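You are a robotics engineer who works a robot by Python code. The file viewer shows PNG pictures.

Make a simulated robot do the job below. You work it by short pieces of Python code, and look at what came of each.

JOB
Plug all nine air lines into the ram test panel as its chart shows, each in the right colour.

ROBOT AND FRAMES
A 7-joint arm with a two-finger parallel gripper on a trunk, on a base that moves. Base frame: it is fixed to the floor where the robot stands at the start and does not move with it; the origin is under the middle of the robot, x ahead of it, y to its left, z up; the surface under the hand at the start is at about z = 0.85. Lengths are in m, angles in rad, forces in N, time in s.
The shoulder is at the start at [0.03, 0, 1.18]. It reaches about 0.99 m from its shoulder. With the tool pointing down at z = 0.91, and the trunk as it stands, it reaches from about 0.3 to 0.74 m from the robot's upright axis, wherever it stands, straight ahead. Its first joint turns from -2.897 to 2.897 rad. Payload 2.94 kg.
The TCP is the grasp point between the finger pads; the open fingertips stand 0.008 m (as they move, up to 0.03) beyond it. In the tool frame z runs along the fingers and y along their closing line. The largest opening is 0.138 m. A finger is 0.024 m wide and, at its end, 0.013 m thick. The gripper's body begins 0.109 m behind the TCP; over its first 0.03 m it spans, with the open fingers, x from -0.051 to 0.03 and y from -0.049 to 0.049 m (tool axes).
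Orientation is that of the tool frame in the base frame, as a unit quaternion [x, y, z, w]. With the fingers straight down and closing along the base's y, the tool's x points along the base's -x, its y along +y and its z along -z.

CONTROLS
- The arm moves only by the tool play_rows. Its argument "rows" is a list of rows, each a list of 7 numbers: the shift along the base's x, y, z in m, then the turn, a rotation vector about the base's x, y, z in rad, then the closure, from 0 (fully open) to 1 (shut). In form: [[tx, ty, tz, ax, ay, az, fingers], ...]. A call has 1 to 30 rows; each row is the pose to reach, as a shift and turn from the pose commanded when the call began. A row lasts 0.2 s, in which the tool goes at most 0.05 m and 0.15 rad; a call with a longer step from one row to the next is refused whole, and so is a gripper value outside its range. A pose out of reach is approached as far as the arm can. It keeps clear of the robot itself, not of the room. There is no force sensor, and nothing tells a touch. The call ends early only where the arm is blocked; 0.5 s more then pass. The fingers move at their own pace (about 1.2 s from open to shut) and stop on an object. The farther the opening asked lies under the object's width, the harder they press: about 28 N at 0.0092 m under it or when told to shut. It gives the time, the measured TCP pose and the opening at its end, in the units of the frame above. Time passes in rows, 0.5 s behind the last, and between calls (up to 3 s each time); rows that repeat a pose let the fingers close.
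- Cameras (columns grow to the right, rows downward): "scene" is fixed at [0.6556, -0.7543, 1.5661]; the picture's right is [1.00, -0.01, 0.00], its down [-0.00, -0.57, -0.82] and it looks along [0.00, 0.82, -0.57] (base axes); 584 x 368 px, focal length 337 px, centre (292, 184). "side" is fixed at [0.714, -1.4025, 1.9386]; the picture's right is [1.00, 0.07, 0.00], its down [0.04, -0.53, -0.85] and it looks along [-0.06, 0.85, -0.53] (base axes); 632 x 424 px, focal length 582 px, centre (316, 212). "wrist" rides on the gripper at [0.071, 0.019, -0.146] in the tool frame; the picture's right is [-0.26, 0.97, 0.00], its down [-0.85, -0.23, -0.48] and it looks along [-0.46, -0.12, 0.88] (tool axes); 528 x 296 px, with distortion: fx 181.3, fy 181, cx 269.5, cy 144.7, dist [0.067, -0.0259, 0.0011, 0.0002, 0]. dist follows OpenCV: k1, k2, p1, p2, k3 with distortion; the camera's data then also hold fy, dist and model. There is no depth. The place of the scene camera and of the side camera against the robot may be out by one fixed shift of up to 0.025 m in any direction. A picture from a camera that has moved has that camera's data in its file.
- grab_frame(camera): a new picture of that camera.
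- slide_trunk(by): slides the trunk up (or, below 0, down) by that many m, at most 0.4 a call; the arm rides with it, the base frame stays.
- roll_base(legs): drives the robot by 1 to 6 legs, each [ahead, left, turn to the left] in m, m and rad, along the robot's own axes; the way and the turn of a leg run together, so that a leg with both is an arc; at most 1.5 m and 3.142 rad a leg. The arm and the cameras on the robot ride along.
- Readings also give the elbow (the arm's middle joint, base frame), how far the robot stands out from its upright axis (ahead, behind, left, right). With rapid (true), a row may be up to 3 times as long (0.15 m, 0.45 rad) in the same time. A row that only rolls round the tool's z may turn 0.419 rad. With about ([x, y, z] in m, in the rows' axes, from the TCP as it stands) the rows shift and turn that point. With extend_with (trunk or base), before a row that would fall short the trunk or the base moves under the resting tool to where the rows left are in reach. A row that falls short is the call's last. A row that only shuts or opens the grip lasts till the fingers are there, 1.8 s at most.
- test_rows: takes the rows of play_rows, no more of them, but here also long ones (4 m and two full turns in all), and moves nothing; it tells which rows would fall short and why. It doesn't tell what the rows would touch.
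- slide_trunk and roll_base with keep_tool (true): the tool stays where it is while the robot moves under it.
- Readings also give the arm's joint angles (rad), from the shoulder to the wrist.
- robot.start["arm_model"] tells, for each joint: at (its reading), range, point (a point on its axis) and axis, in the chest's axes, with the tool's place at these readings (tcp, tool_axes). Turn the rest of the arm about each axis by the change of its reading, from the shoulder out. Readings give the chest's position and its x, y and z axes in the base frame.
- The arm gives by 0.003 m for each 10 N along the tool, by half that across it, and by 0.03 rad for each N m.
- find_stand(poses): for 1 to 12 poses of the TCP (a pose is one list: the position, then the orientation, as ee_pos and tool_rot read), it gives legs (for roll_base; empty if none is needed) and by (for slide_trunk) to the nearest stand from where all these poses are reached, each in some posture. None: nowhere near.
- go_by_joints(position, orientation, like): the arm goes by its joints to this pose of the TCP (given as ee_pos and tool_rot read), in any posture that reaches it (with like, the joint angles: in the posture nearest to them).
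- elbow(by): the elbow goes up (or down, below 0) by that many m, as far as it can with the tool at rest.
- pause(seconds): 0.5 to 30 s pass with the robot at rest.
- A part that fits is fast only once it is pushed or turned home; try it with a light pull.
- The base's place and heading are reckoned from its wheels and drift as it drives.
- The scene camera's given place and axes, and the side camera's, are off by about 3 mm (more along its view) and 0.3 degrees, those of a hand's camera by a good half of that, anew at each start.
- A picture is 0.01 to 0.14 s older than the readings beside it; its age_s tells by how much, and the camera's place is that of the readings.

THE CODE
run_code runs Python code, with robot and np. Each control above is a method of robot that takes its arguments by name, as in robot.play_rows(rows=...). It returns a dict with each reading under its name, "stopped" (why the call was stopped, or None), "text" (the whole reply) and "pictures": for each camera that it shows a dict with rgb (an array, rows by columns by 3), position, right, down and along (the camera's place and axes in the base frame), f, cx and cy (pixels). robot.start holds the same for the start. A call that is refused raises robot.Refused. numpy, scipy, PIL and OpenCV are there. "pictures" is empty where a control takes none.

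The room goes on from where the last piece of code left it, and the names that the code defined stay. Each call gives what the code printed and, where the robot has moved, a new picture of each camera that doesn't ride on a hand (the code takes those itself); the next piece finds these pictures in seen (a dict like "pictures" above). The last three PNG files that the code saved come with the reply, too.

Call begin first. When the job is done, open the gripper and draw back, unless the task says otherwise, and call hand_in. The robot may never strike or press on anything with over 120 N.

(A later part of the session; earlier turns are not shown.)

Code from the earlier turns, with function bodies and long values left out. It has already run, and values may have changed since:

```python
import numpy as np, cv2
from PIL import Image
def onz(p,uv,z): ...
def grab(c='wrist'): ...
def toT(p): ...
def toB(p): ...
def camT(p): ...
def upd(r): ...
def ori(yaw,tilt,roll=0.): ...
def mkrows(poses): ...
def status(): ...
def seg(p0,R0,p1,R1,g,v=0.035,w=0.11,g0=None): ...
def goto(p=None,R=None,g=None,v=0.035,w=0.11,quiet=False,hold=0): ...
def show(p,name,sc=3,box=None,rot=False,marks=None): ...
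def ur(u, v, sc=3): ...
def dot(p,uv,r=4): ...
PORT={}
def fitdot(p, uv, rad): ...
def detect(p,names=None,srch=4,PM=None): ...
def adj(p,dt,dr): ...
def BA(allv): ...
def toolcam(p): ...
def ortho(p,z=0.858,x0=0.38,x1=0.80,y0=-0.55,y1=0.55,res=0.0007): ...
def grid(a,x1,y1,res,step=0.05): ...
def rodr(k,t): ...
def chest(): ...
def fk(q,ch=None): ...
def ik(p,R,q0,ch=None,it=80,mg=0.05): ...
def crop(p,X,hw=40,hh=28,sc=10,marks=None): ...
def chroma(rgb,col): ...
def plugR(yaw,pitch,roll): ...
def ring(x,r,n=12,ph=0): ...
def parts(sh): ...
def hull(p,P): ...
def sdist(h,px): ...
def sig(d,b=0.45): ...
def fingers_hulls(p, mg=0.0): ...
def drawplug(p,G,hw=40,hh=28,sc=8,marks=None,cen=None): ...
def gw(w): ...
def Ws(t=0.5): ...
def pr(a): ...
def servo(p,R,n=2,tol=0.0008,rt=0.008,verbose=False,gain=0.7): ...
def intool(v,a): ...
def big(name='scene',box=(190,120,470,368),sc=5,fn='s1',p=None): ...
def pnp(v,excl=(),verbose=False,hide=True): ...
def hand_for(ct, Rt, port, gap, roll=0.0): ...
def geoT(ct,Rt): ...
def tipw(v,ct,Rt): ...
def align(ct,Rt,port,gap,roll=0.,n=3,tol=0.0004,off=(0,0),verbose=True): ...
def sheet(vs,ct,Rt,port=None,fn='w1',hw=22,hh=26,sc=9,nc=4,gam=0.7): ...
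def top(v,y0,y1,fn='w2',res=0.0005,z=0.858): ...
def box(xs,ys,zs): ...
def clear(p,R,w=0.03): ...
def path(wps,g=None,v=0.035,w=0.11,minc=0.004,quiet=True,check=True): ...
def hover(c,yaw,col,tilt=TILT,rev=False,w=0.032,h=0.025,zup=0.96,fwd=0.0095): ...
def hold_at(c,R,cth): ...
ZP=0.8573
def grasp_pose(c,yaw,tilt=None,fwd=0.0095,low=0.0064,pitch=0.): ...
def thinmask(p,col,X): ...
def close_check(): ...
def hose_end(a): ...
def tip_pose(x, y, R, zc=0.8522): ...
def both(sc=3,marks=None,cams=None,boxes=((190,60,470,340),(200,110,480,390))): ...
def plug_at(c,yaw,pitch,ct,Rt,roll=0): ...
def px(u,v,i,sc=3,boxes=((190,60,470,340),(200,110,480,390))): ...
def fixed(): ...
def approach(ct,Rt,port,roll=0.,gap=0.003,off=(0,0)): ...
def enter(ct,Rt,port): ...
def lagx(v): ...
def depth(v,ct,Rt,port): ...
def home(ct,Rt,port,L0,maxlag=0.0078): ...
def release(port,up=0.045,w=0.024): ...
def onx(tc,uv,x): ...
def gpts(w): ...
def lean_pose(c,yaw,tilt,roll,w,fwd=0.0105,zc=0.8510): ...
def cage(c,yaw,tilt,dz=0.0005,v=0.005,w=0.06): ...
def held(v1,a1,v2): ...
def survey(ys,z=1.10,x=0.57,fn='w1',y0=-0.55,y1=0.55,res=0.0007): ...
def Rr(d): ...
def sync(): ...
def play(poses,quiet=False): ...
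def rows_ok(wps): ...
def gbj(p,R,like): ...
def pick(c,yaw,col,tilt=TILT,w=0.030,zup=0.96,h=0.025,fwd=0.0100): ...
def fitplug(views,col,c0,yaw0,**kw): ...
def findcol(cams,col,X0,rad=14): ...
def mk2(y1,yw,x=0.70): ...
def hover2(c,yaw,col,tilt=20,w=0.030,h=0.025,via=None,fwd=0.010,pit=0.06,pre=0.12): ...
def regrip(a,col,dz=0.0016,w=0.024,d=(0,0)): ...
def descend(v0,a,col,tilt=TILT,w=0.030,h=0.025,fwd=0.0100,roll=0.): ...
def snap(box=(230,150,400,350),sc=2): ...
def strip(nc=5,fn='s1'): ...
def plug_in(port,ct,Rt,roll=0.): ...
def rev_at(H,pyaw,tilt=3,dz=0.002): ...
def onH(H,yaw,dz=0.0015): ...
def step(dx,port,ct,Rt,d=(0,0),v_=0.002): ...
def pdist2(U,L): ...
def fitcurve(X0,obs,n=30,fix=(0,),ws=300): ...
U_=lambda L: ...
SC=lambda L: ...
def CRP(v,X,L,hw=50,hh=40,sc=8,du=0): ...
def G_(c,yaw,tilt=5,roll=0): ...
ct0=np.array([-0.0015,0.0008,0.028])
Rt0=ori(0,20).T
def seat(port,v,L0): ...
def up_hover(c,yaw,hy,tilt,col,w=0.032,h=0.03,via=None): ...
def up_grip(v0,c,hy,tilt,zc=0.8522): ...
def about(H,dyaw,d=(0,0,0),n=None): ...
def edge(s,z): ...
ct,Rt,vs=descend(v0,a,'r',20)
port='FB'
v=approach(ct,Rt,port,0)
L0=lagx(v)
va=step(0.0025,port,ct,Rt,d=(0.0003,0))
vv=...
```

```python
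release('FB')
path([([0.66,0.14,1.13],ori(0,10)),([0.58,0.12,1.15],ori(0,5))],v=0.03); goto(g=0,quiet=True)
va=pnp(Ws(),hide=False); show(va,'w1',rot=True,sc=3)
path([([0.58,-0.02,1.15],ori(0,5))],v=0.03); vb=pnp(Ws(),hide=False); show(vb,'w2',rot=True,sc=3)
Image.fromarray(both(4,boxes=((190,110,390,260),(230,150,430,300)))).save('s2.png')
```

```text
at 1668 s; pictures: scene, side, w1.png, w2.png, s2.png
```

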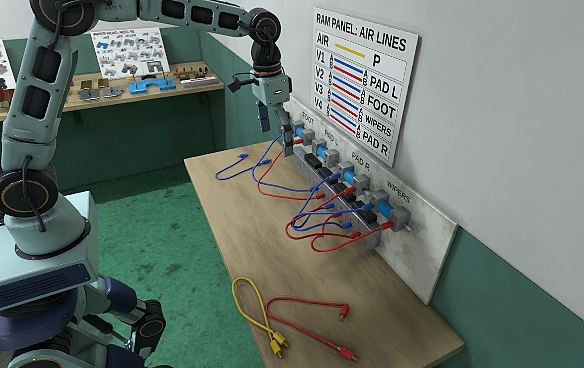

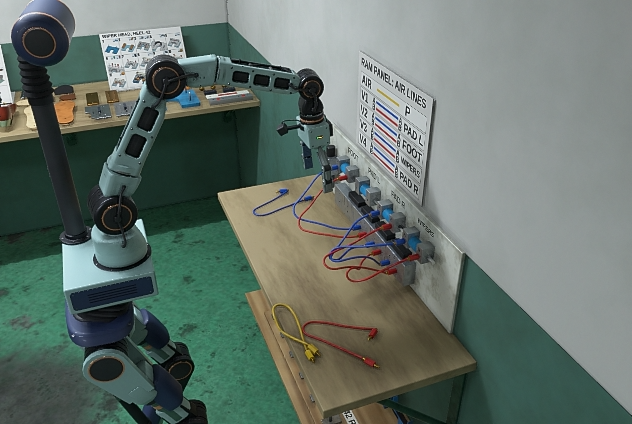

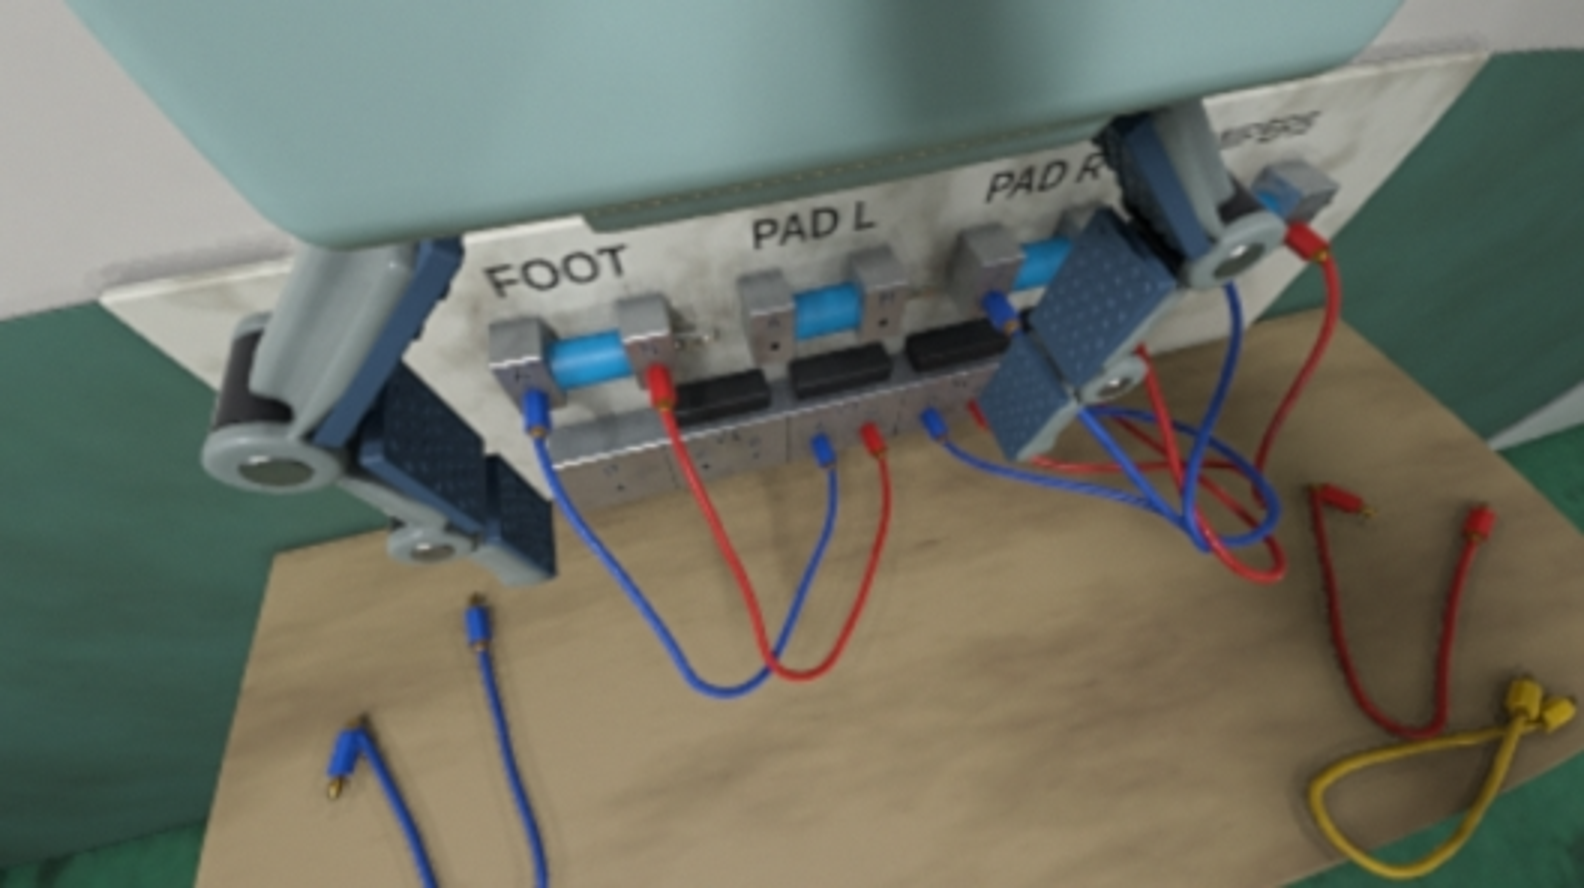

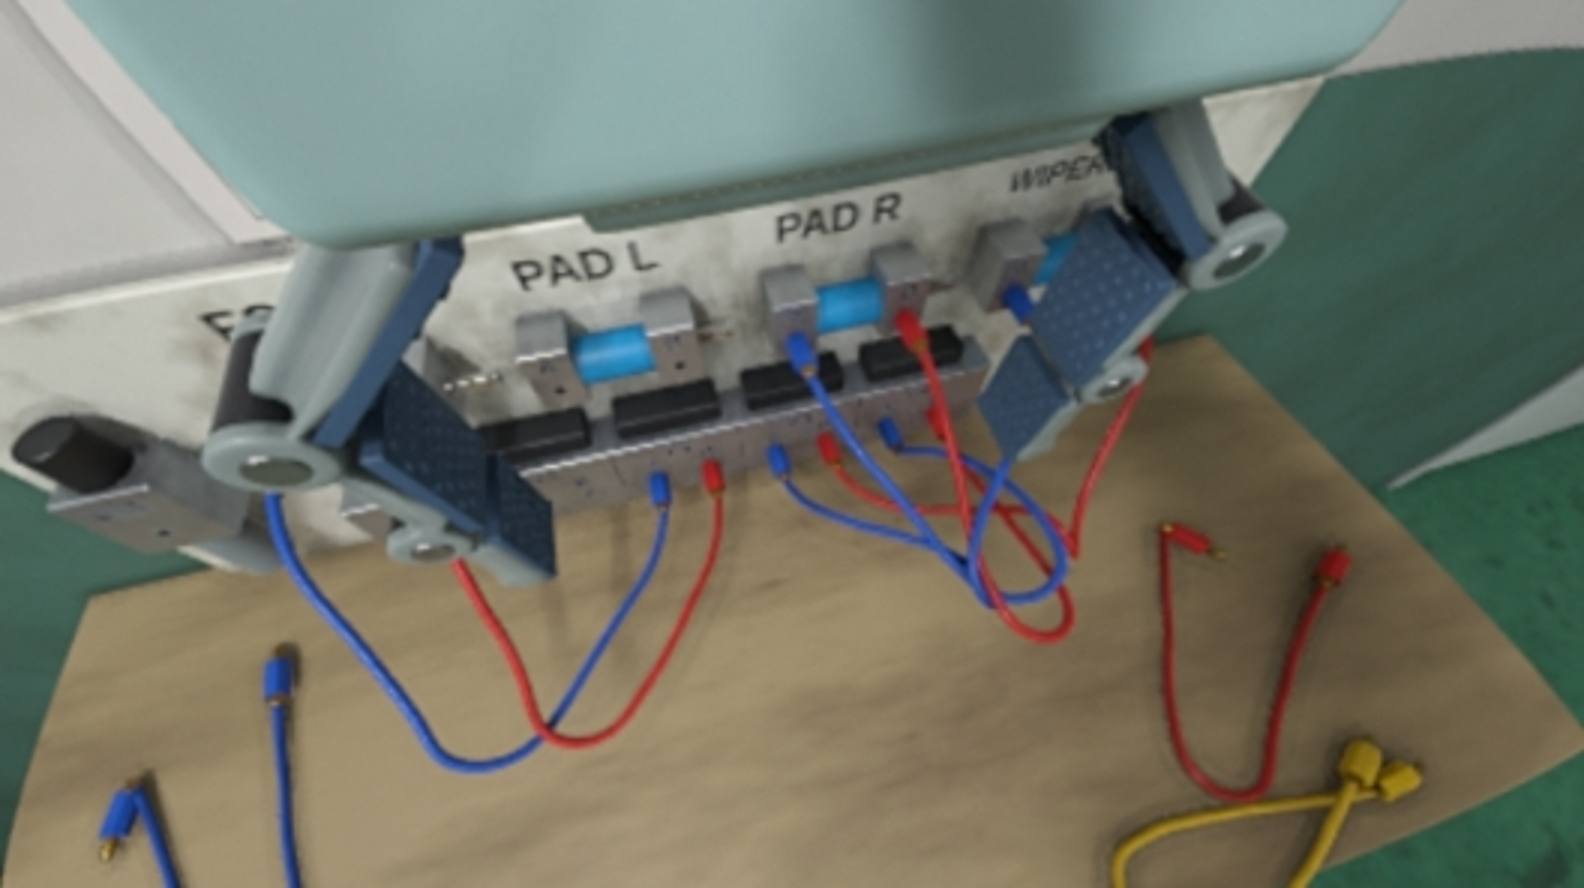

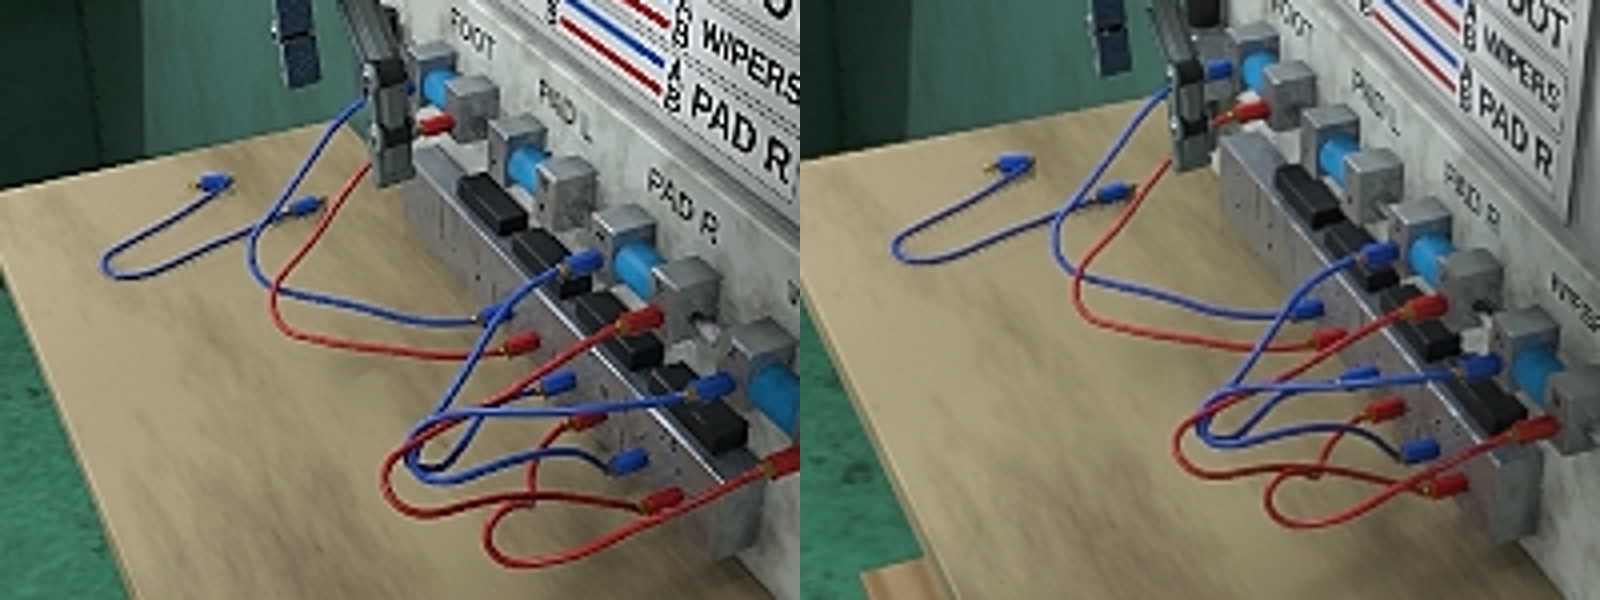

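```python
cs=fixed()
U=lambda L:[ur(*q) for q in L]; Sx=lambda L:[((u+.5)/4-.5+190,(w+.5)/4-.5+110) for u,w in L]
b2=fitcurve([[0.715,0.158,1.0245],[0.65,0.15,1.0],[0.58,0.12,0.95],[0.56,0.09,0.92],[0.63,0.03,0.9],[0.715,0,0.9017]],
 [(va,U([(662,405),(690,470),(725,545),(750,610),(770,658),(800,678),(830,660),(860,595),(882,530),(885,480),(878,455)])),
  (vb,U([(455,562),(490,620),(520,675),(540,725),(575,745),(615,728),(660,665),(700,590),(718,530),(715,492)])),
  (cs[0],Sx([(420,128),(370,165),(330,215),(295,260),(275,295),(285,330),(340,347),(420,357),(470,357),(505,348)]))],fix=(0,-1))
a2=fitcurve([[0.715,0.234,1.0245],[0.65,0.21,1.0],[0.58,0.17,0.95],[0.57,0.13,0.92],[0.64,0.08,0.9],[0.715,0.043,0.9017]],
 [(va,U([(540,435),(560,500),(610,570),(660,640),(695,682),(730,695),(765,675),(795,610),(825,540),(835,490),(828,467)])),
  (vb,U([(272,495),(290,560),(340,630),(395,695),(435,750),(475,768),(535,745),(580,685),(630,610),(660,550),(662,510)])),
  (cs[0],Sx([(352,104),(310,155),(275,210),(252,245),(260,278),(300,295),(370,315),(440,324),(478,320)]))],fix=(0,-1))
print(np.round(np.hstack([b2,a2]),3))
print({k:(np.round(v.min(0),3),np.round(v.max(0),3),len(v)) for k,v in gpts(0.016).items()})
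```

```text
rms [0.89, 0.77, 0.91] len 0.3971581999313275
rms [0.8, 0.35, 0.59] len 0.39825119947405946
[[ 0.715  0.158  1.025  0.715  0.234  1.025]
 [ 0.7    0.155  1.018  0.7    0.232  1.019]
 [ 0.684  0.153  1.01   0.685  0.229  1.013]
 [ 0.67   0.151  1.003  0.671  0.225  1.006]
 [ 0.656  0.148  0.994  0.658  0.219  0.998]
 [ 0.644  0.144  0.984  0.646  0.213  0.99 ]
 [ 0.632  0.14   0.974  0.635  0.207  0.981]
 [ 0.621  0.138  0.963  0.623  0.201  0.972]
 [ 0.611  0.136  0.953  0.612  0.196  0.964]
 [ 0.6    0.135  0.944  0.601  0.192  0.957]
 [ 0.59   0.133  0.936  0.59   0.187  0.95 ]
 [ 0.581  0.131  0.928  0.581  0.182  0.944]
 [ 0.574  0.126  0.921  0.573  0.174  0.939]
 [ 0.568  0.12   0.914  0.568  0.166  0.934]
 [ 0.567  0.112  0.908  0.566  0.157  0.929]
 [ 0.568  0.103  0.904  0.567  0.147  0.925]
 [ 0.573  0.094  0.901  0.572  0.137  0.922]
 [ 0.58   0.085  0.899  0.579  0.129  0.919]
 [ 0.588  0.076  0.898  0.588  0.121  0.917]
 [ 0.597  0.068  0.897  0.598  0.113  0.915]
 [ 0.607  0.06   0.897  0.609  0.106  0.913]
 [ 0.617  0.051  0.898  0.619  0.097  0.911]
 [ 0.627  0.043  0.898  0.629  0.089  0.909]
 [ 0.638  0.034  0.898  0.64   0.08   0.907]
 [ 0.649  0.026  0.898  0.651  0.071  0.905]
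 [ 0.662  0.018  0.898  0.663  0.063  0.904]
 [ 0.674  0.011  0.899  0.675  0.056  0.903]
 [ 0.687  0.006  0.899  0.687  0.05   0.902]
 [ 0.701  0.002  0.9    0.701  0.046  0.902]
 [ 0.715 -0.     0.902  0.715  0.043  0.902]]
{'tip': (array([-0.012, -0.021,  0.   ]), array([0.012, 0.021, 0.03 ]), 8), 'kn': (array([-0.013, -0.029, -0.058]), array([ 0.013,  0.029, -0.006]), 8), 'link': (array([-0.013, -0.046, -0.109]), array([ 0.013,  0.046, -0.1  ]), 8), 'body': (array([-0.031, -0.05 , -0.18 ]), array([ 0.031,  0.05 , -0.109]), 16), 'mod': (array([-0.052, -0.025, -0.17 ]), array([-0.052,  0.025, -0.109]), 6), 'cam': (array([ 0.05 ,  0.   , -0.175]), array([ 0.095,  0.045, -0.135]), 8), 'wrist': (array([-0.05, -0.05, -0.3 ]), array([ 0.05,  0.05, -0.2 ]), 24)}
at 1668 s; pictures: none, as the robot has not moved
```

```python
def hboxes(w=0.016):
    h=w/2-0.008
    B=[('tip',(-.012,.012),(-.019-h,.019+h),(0,.03)),('kn',(-.014,.014),(-.029-h,.029+h),(-.058,0.008))]
    for i in range(4): yy=0.032+h*(1-i/4)+i*0.0047; B.append(('link',(-.013,.013),(-yy,yy),(-.058-(i+1)*.0128,-.058-i*.0128)))
    B+=[('body',(-.031,.031),(-.05,.05),(-.2,-.109)),('mod',(-.052,0),(-.025,.025),(-.17,-.109)),('cam',(.05,.095),(0,.045),(-.175,-.135))]
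    return B
def plugpts(port): return PORT[port]+np.array([[-x,0,0] for x in (0.005,0.015,0.025)])
def hdist(p,R,curves,w=0.016):
    out=(9,)
    for nm,(X,r) in curves.items():
        Y=(X-p)@R
        for k,bx,by,bz in hboxes(w):
            lo=np.array([bx[0],by[0],bz[0]]); hi=np.array([bx[1],by[1],bz[1]]); q=np.maximum(lo-Y,Y-hi)
            d=np.linalg.norm(np.maximum(q,0),axis=1)+np.minimum(q.max(1),0)-r; i=d.argmin()
            if d[i]<out[0]: out=(round(float(d[i]),4),nm,k,np.round(X[i],3).tolist())
    return out
CV={'a2':(a2,0.0025),'b2':(b2,0.0025)}
for k in ('FA','FB','V2A','V2B'): CV[k]=(plugpts(k),0.008)
for port in ('V1A','V1B','P'):
    for roll in (-20,-15,-10,0,10,15,20,25):
        c2=dict(CV)
        if port!='V1A': c2['V1A']=(plugpts('V1A'),0.008)
        print(port,roll,min(hdist(*hand_for(ct0,Rt0,port,g,roll),c2) for g in (0.008,-0.003,-0.014)),clear(*hand_for(ct0,Rt0,port,-0.014,roll),0.016))
```

```text
V1A -20 (-0.0093, 'a2', 'body', [0.685, 0.229, 1.013]) (0.0019, 'tip')
V1A -15 (-0.0061, 'b2', 'link', [0.684, 0.153, 1.01]) (0.0019, 'tip')
V1A -10 (-0.0073, 'b2', 'link', [0.684, 0.153, 1.01]) (0.0019, 'tip')
V1A 0 (-0.0073, 'b2', 'link', [0.684, 0.153, 1.01]) (0.0019, 'tip')
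V1A 10 (-0.0087, 'b2', 'link', [0.7, 0.155, 1.018]) (0.0019, 'tip')
V1A 15 (-0.0052, 'b2', 'link', [0.67, 0.151, 1.003]) (0.0019, 'tip')
V1A 20 (0.003, 'b2', 'link', [0.67, 0.151, 1.003]) (0.0019, 'tip')
V1A 25 (0.0109, 'b2', 'link', [0.67, 0.151, 1.003]) (0.0019, 'tip')
V1B -20 (-0.0085, 'b2', 'link', [0.684, 0.153, 1.01]) (0.0019, 'tip')
V1B -15 (-0.0078, 'b2', 'link', [0.684, 0.153, 1.01]) (0.0019, 'tip')
V1B -10 (-0.0082, 'b2', 'link', [0.67, 0.151, 1.003]) (0.0019, 'tip')
V1B 0 (0.0067, 'b2', 'link', [0.684, 0.153, 1.01]) (0.0019, 'tip')
V1B 10 (0.0172, 'V1A', 'tip', [0.725, 0.143, 0.902]) (0.0019, 'tip')
V1B 15 (0.0163, 'a2', 'kn', [0.687, 0.05, 0.902]) (0.0019, 'tip')
V1B 20 (0.0146, 'a2', 'kn', [0.687, 0.05, 0.902]) (0.0019, 'tip')
V1B 25 (0.0126, 'a2', 'kn', [0.687, 0.05, 0.902]) (0.0019, 'tip')
P -20 (-0.0082, 'a2', 'link', [0.685, 0.229, 1.013]) (0.0019, 'tip')
P -15 (-0.008, 'a2', 'link', [0.685, 0.229, 1.013]) (0.0019, 'tip')
P -10 (-0.0072, 'a2', 'link', [0.685, 0.229, 1.013]) (0.0019, 'tip')
P 0 (-0.0081, 'a2', 'link', [0.685, 0.229, 1.013]) (0.0019, 'tip')
P 10 (-0.0067, 'b2', 'link', [0.684, 0.153, 1.01]) (0.0019, 'tip')
P 15 (-0.0082, 'b2', 'link', [0.684, 0.153, 1.01]) (0.0019, 'tip')
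P 20 (-0.008, 'b2', 'link', [0.684, 0.153, 1.01]) (0.0019, 'tip')
P 25 (-0.0086, 'b2', 'link', [0.684, 0.153, 1.01]) (0.0019, 'tip')
at 1668 s; pictures: none, as the robot has not moved
```

```python
goto(g=gw(0.03),quiet=True)
v0,a,G=hover2([0.683,0.343,ZP],8,'b',tilt=20,via=[([0.60,0.33,1.14],ori(5,15))],pre=0.12)
ct,Rt,vs=descend(v0,a,'b',20); print(ct); sheet(vs,ct,Rt,fn='w3');
```

```text
clear at grasp (0.0334, 'kn')
c=[0.6817 0.3438 0.8573] ypr=[11.5 -0.   0.1] 0.063 t=1674.9 p=[0.6723 0.3406 0.9088] err_mm=[ 0.7 -0.7  0.6] roterr=[-0.002 -0.004 -0.005] w=0.0299 q=[-0.62  1.02 -0.15  1.1  -0.02  0.7   0.44]
low c=[0.6807 0.3442 0.8573] ypr=[10.8 -0.   0.1] 0.101 corner z 0.8508 [-0.0015  0.0006  0.0281]
closed t=1678.4 p=[0.6698 0.3412 0.8826] err_mm=[ 0.9 -1.4 -0.2] roterr=[-0.004 -0.001 -0.002] w=0.0159 q=[-0.6   1.05 -0.12  1.13 -0.03  0.64  0.38]
[-0.0015  0.0008  0.0281]
at 1678 s; pictures: scene, side, w1.png, w2.png, w3.png
```

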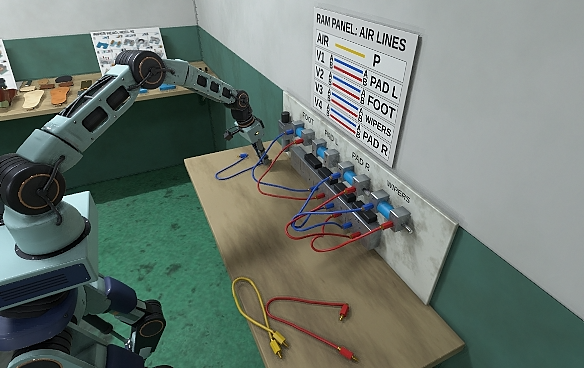

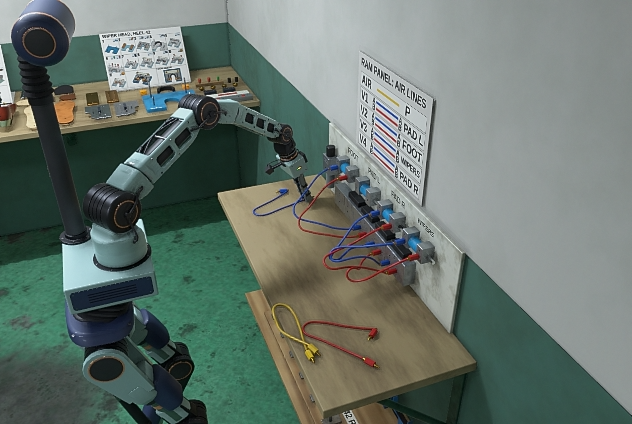

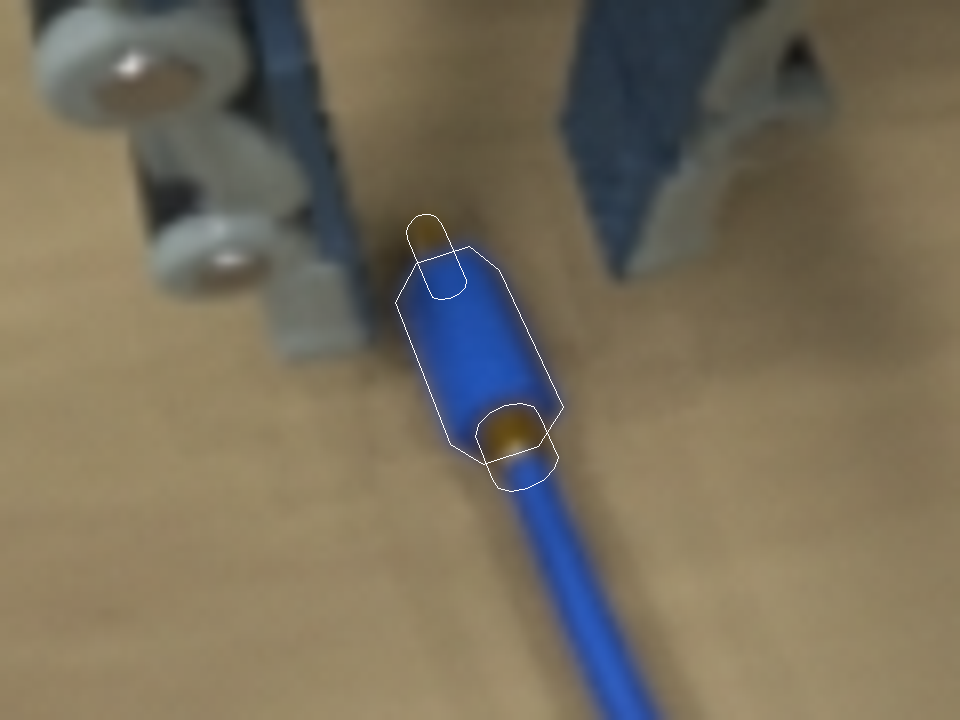

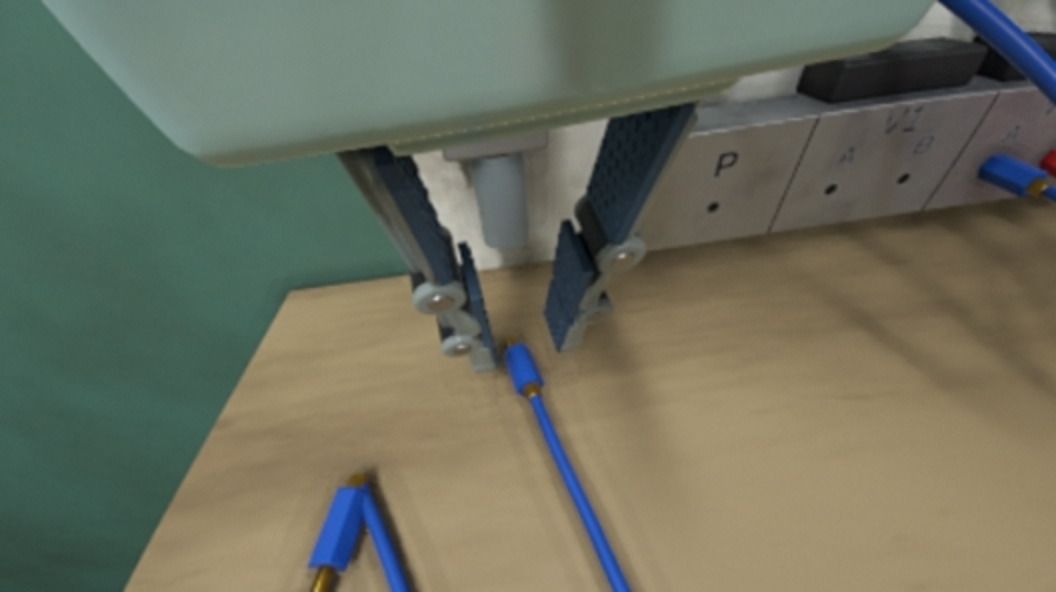

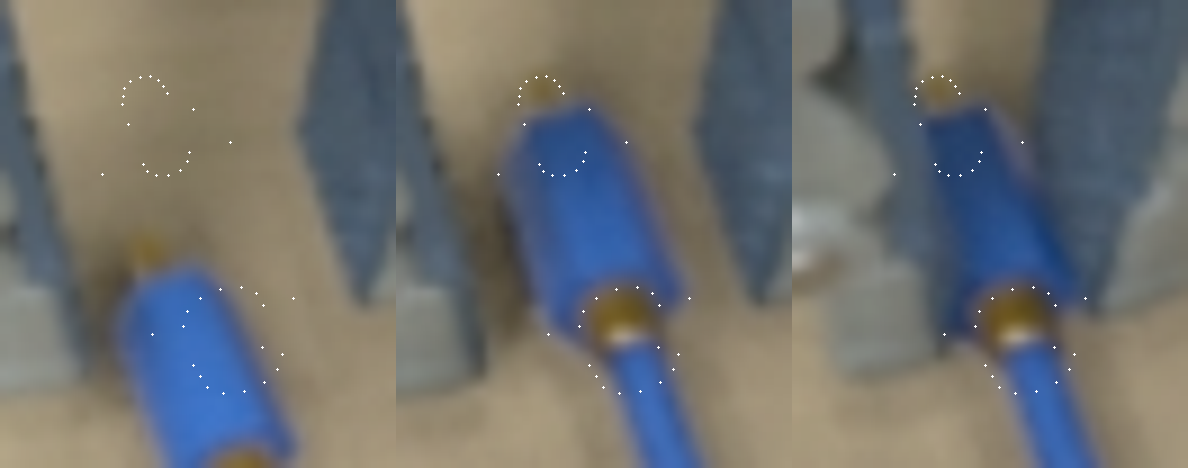

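```python
W=[([0.675,0.342,0.89],10,0),([0.63,0.32,0.96],12,5),([0.575,0.26,1.02],15,8),([0.555,0.15,1.04],15,8),([0.575,0.06,1.03],12,8)]
WW=[plug_at(c,y,p,ct,Rt) for c,y,p in W]; print(rows_ok(WW),[hdist(p,R,CV)[0] for p,R in WW])
ims=[]; B=(190,110,330,250); vv=[vs[-1]]
for w_ in WW:
    path([w_],v=0.012,w=0.07); vv.append(Ws()); snap(B,3)
strip(3); print(status())
```

```text
every row is in reach [0.0622, 0.0728, 0.0689, 0.0912, 0.0966]
t=1690.8 p=[0.5592 0.0553 1.0541] err_mm=[-1.8 -0.9  0. ] roterr=[0.004 0.002 0.004] w=0.0159 q=[-0.09  0.25 -0.02  2.05  0.21  0.37 -0.32]
at 1691 s; pictures: scene, side, s1.png
```

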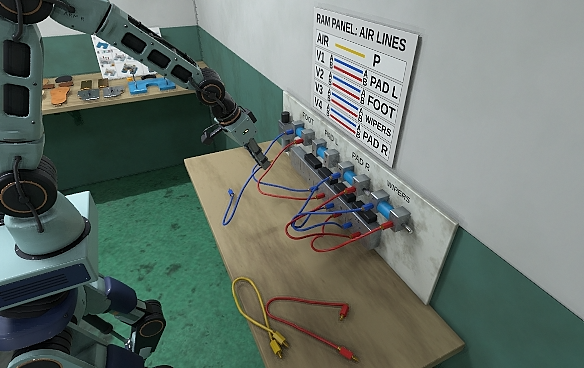

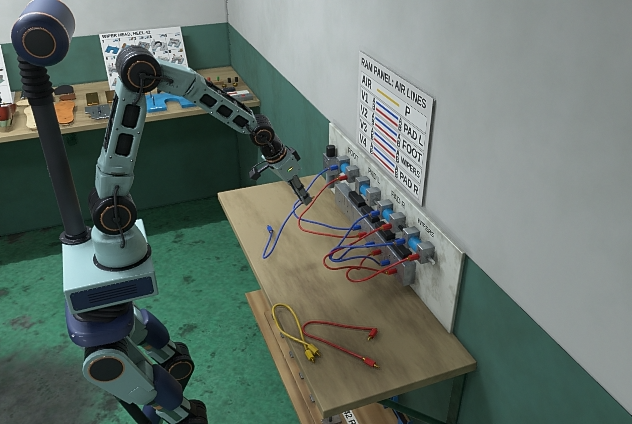

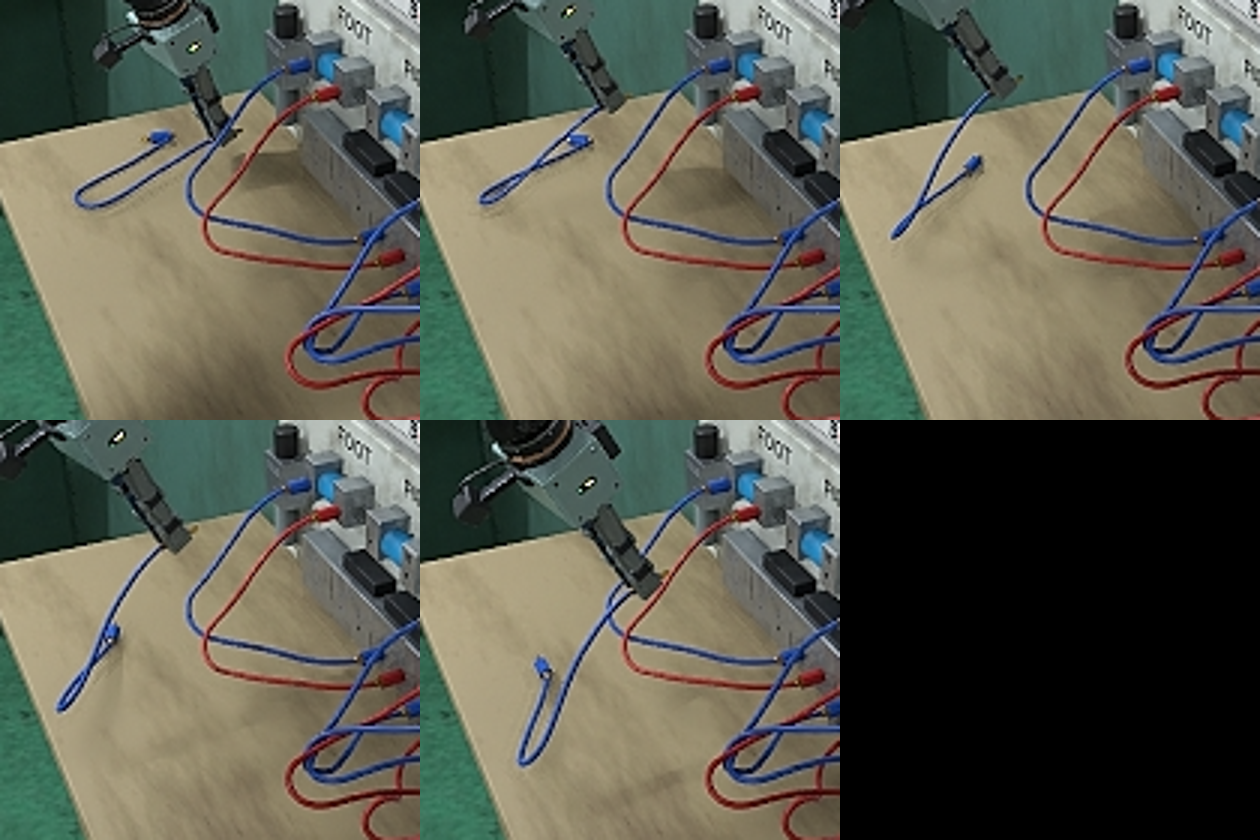

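```python
W=[([0.59,0.04,0.955],12,3,8),([0.65,0.055,0.945],10,0,16),([0.695,0.09,0.93],5,0,22),([0.705,0.138,0.905],0,0,22)]
WW=[plug_at(c,y,p,ct,Rt,r) for c,y,p,r in W]; t=rows_ok(WW+[hand_for(ct,Rt,'V1A',-0.02,22)]); print(t,[hdist(p,R,CV)[:3] for p,R in WW])
ims=[]; B=(200,130,340,250)
if 'every row' in t:
    for w_ in WW:
        path([w_],v=0.008,w=0.06); vv.append(Ws()); snap(B,3)
    strip(4); print(status()); show(vv[-1],'w2',rot=True,sc=2); sheet([vv[0],vv[-1]],ct,Rt);
```

```text
every row is in reach [(0.0555, 'b2', 'tip'), (0.0332, 'b2', 'tip'), (0.0216, 'a2', 'tip'), (0.0089, 'b2', 'link')]
t=1701.5 p=[0.6938 0.1275 0.9287] err_mm=[-0.2 -0.1  0. ] roterr=[-0.003  0.003  0.003] w=0.0159 q=[ 0.01  0.83  0.09  1.48  0.57  0.52 -0.34]
at 1701 s; pictures: scene, side, s1.png, w2.png, w1.png
```

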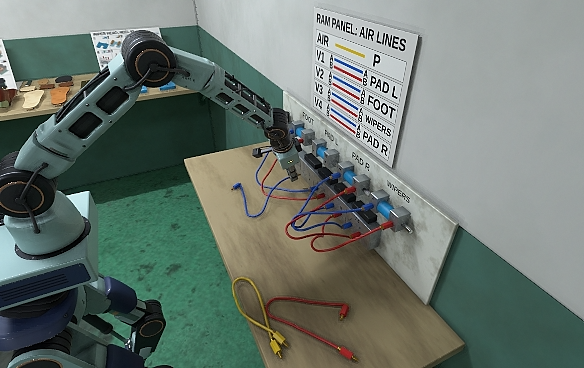

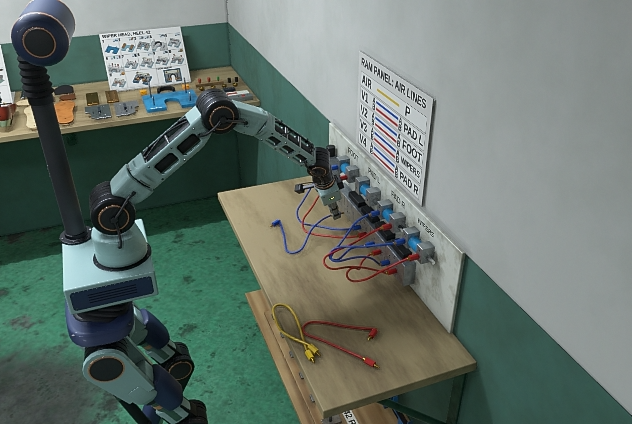

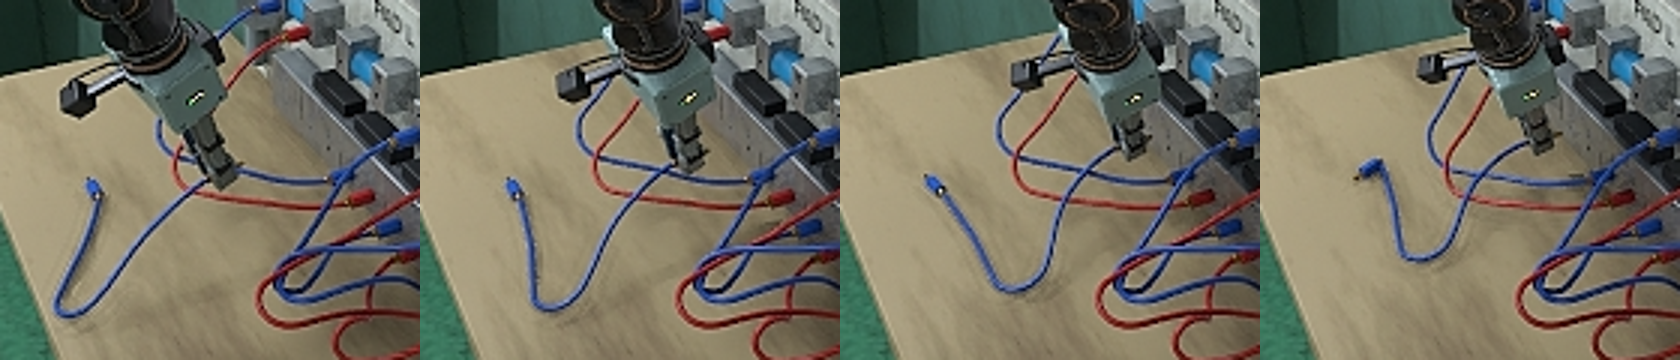

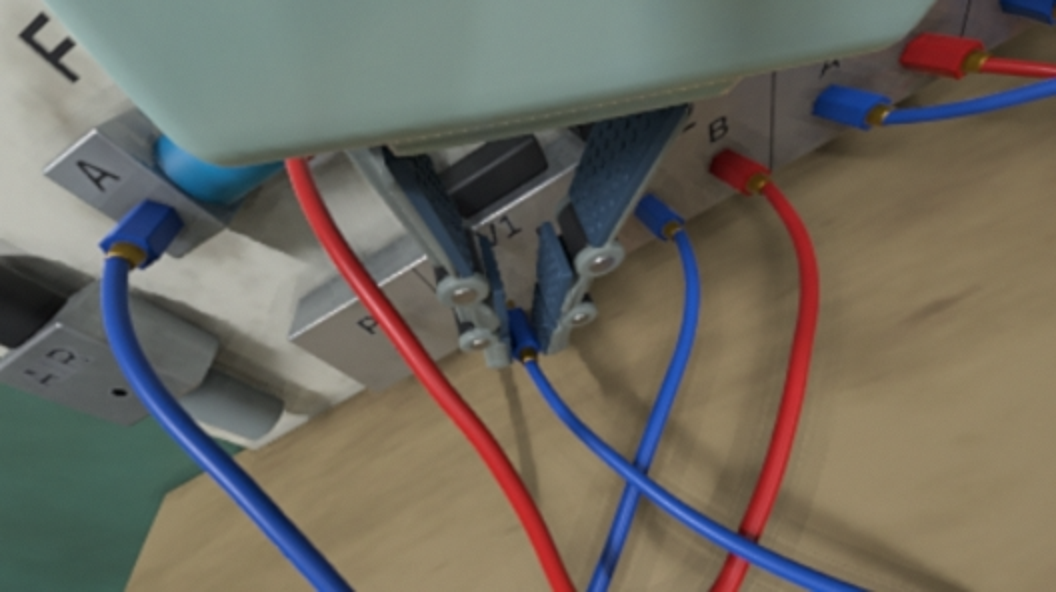

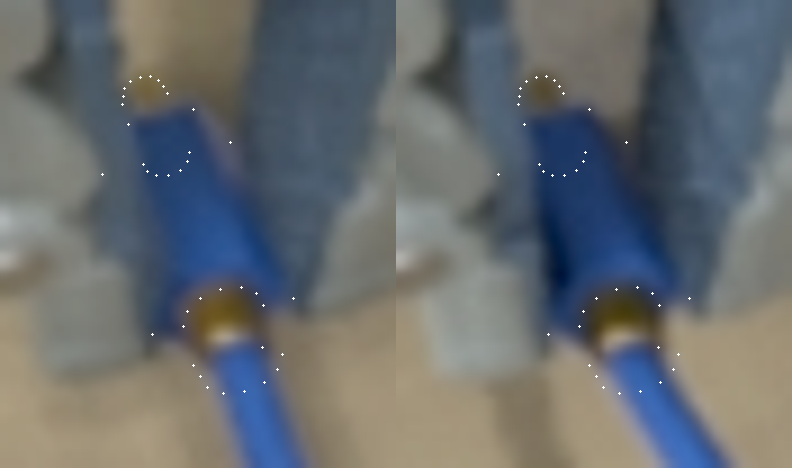

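```python
port='V1A'
p,R=hand_for(ct,Rt,port,0.010,22); path([(p+[0,0.004,-0.002],R)],v=0.006); va=pnp(Ws(),excl=[port],verbose=True)
v=approach(ct,Rt,port,22); L0=lagx(v); print(status())
sheet([va,v],ct,Rt,port,sc=14);
```

```text
pnp ['AIR', 'P'] shift [ 0.1 -0.8  0.8  1.  -1.   0.6] res 0.09
clear at home (0.0019, 'tip')
   align 0 [-0.47 -0.54  0.35] [ 0.001 -0.002 -0.003]
   align 0 [0.25 0.33 0.57] [ 0.001 -0.002 -0.002]
   align 0 [-1.01  0.81 -0.86] [ 0.002 -0.002 -0.003]
   align 0 [ 0.24 -0.32  0.97] [ 0.    -0.002 -0.002]
t=1708.4 p=[0.7083 0.1341 0.9245] err_mm=[-0.6  0.2 -1.2] roterr=[ 0.     0.003 -0.   ] w=0.0159 q=[-0.01  0.88  0.08  1.4   0.56  0.55 -0.31]
at 1708 s; pictures: scene, side, w1.png
```

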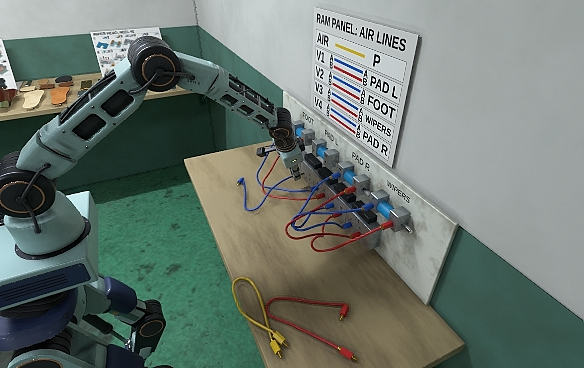

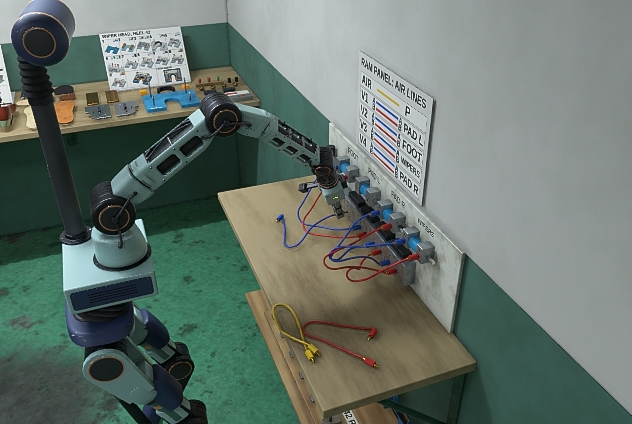

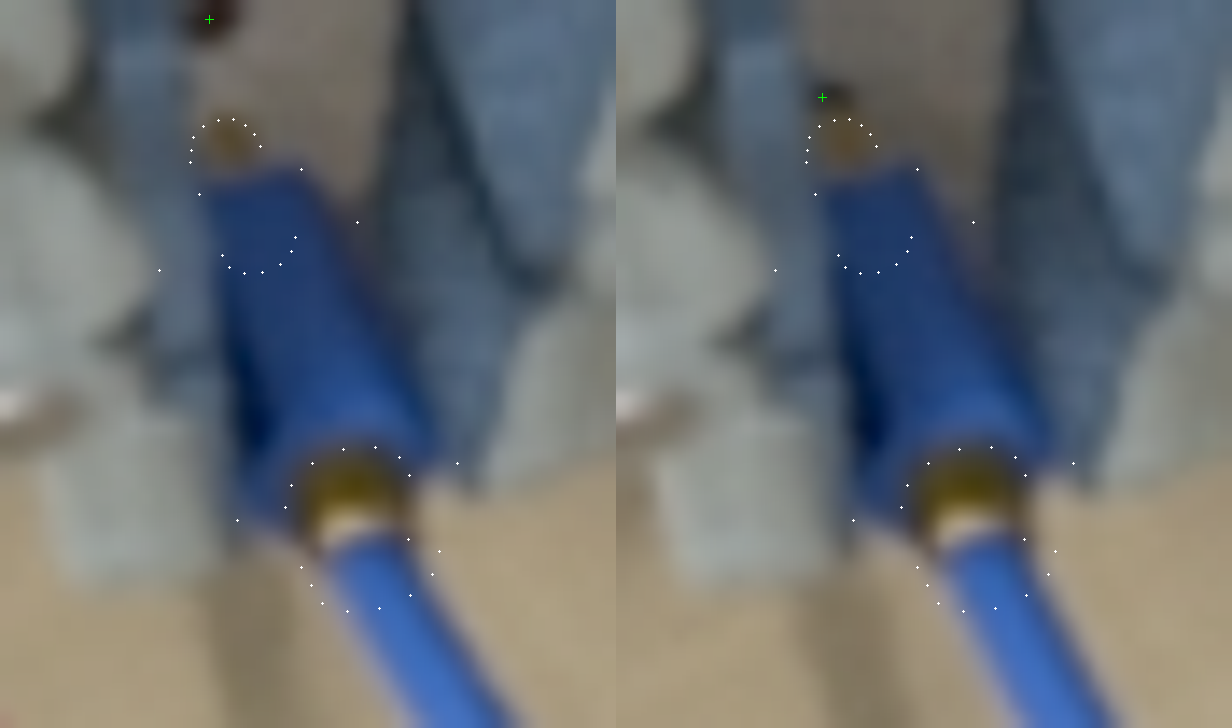

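```python
vv=[v]+enter(ct,Rt,port); vv.append(step(0.002,port,ct,Rt))
if depth(vv[-1],ct,Rt,port)>0.004:
    vs2,d1,d2=home(ct,Rt,port,L0); vv+=vs2[-1:]
sheet(vv,ct,Rt,port,nc=5);
```

```text
step 0 tip-port [0.7 0.7 0.8] lag [-0.1 -0.4  0.6] rot [0.    0.001 0.004] w 0.0159
   step 0 tip-port [ 2.4 -0.   1.1] lag [-1.8 -1.2  1. ] rot [-0.     0.004  0.007] w 0.0159
   step 0 tip-port [ 5.5 -0.3  0.7] lag [-0.7 -1.5  0.5] rot [-0.     0.003  0.007] w 0.0159
   step 0 tip-port [5.4 0.4 0.3] lag [-3.2 -0.8  0.2] rot [0.001 0.005 0.007] w 0.0159
   step 0 tip-port [ 6.4  1.1 -0.4] lag [-4.7 -0.1 -0.4] rot [0.001 0.009 0.008] w 0.0159
   step 0 tip-port [8.  1.2 0.9] lag [-5.4 -0.   1.1] rot [-0.001  0.015  0.008] w 0.0159
   step 0 tip-port [11.8  1.  -0.7] lag [-4.2 -0.2 -0.5] rot [-0.003  0.012  0.009] w 0.0159
   step 0 tip-port [12.2  0.5 -0.4] lag [-6.1 -0.9 -0. ] rot [0.    0.016 0.011] w 0.0159
   step 0 tip-port [11.8  0.7 -0.5] lag [-8.9 -0.7  0.1] rot [-0.001  0.021  0.013] w 0.0159
   step 0 tip-port [12.   0.5 -0.3] lag [ 1.6 -0.7 -0.6] rot [0.    0.    0.005] w 0.0159
depth pushed 11.8, pulled 12.0, pull lag 1.7
at 1721 s; pictures: scene, side, w1.png
```

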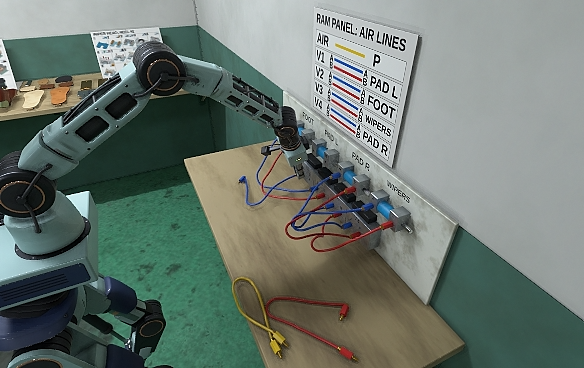

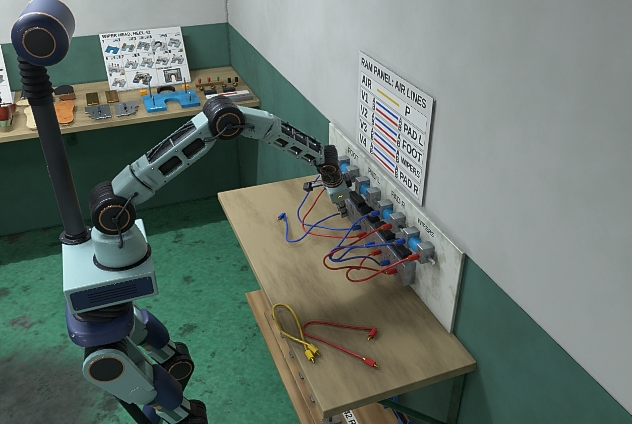

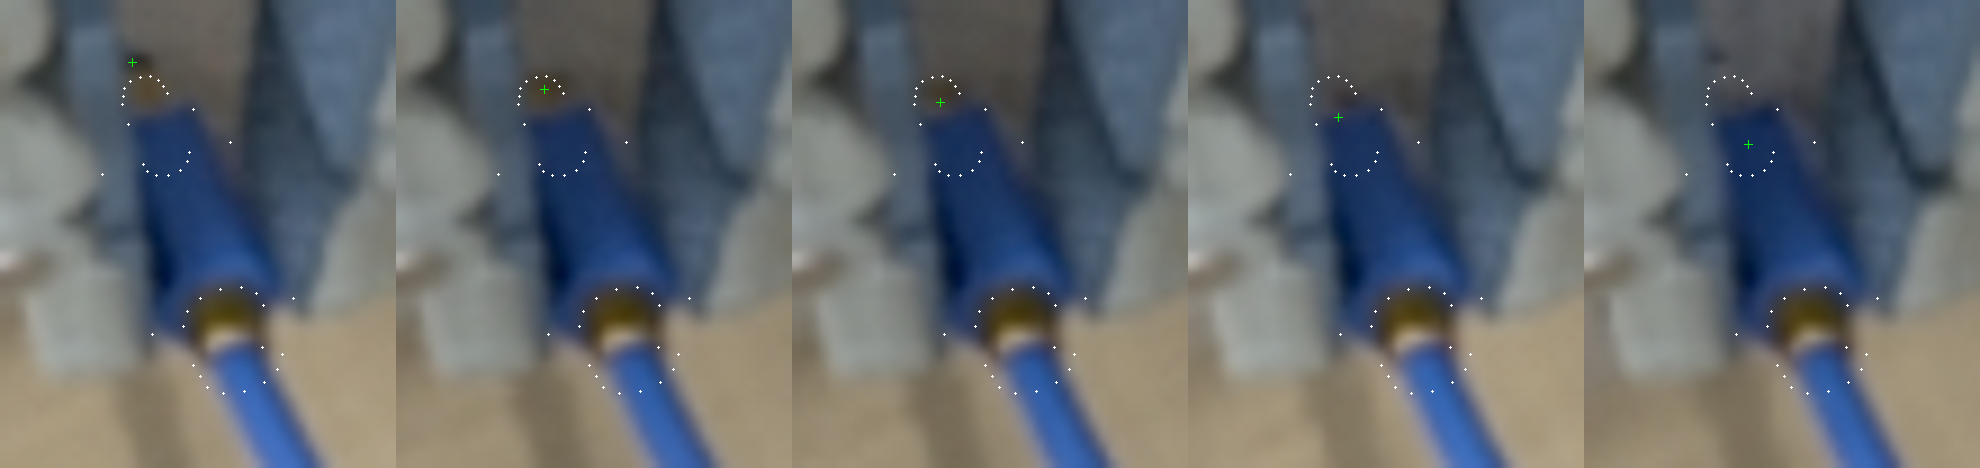

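```python
release('V1A',up=0.07)
path([([0.66,0.06,1.07],ori(0,15,10)),([0.56,0.08,1.13],ori(0,5))],v=0.03); goto(g=0,quiet=True)
va=pnp(Ws(),hide=False); show(va,'w1',rot=True,sc=3)
Image.fromarray(both(4,boxes=((190,110,390,260),(230,150,430,300)))).save('s2.png')
path([([0.52,-0.36,1.08],ori(0,0))],v=0.04); vb=pnp(Ws(),hide=False); top(vb,-0.55,-0.10,res=0.0004);
```

```text
at 1730 s; pictures: scene, side, w1.png, s2.png, w2.png
```

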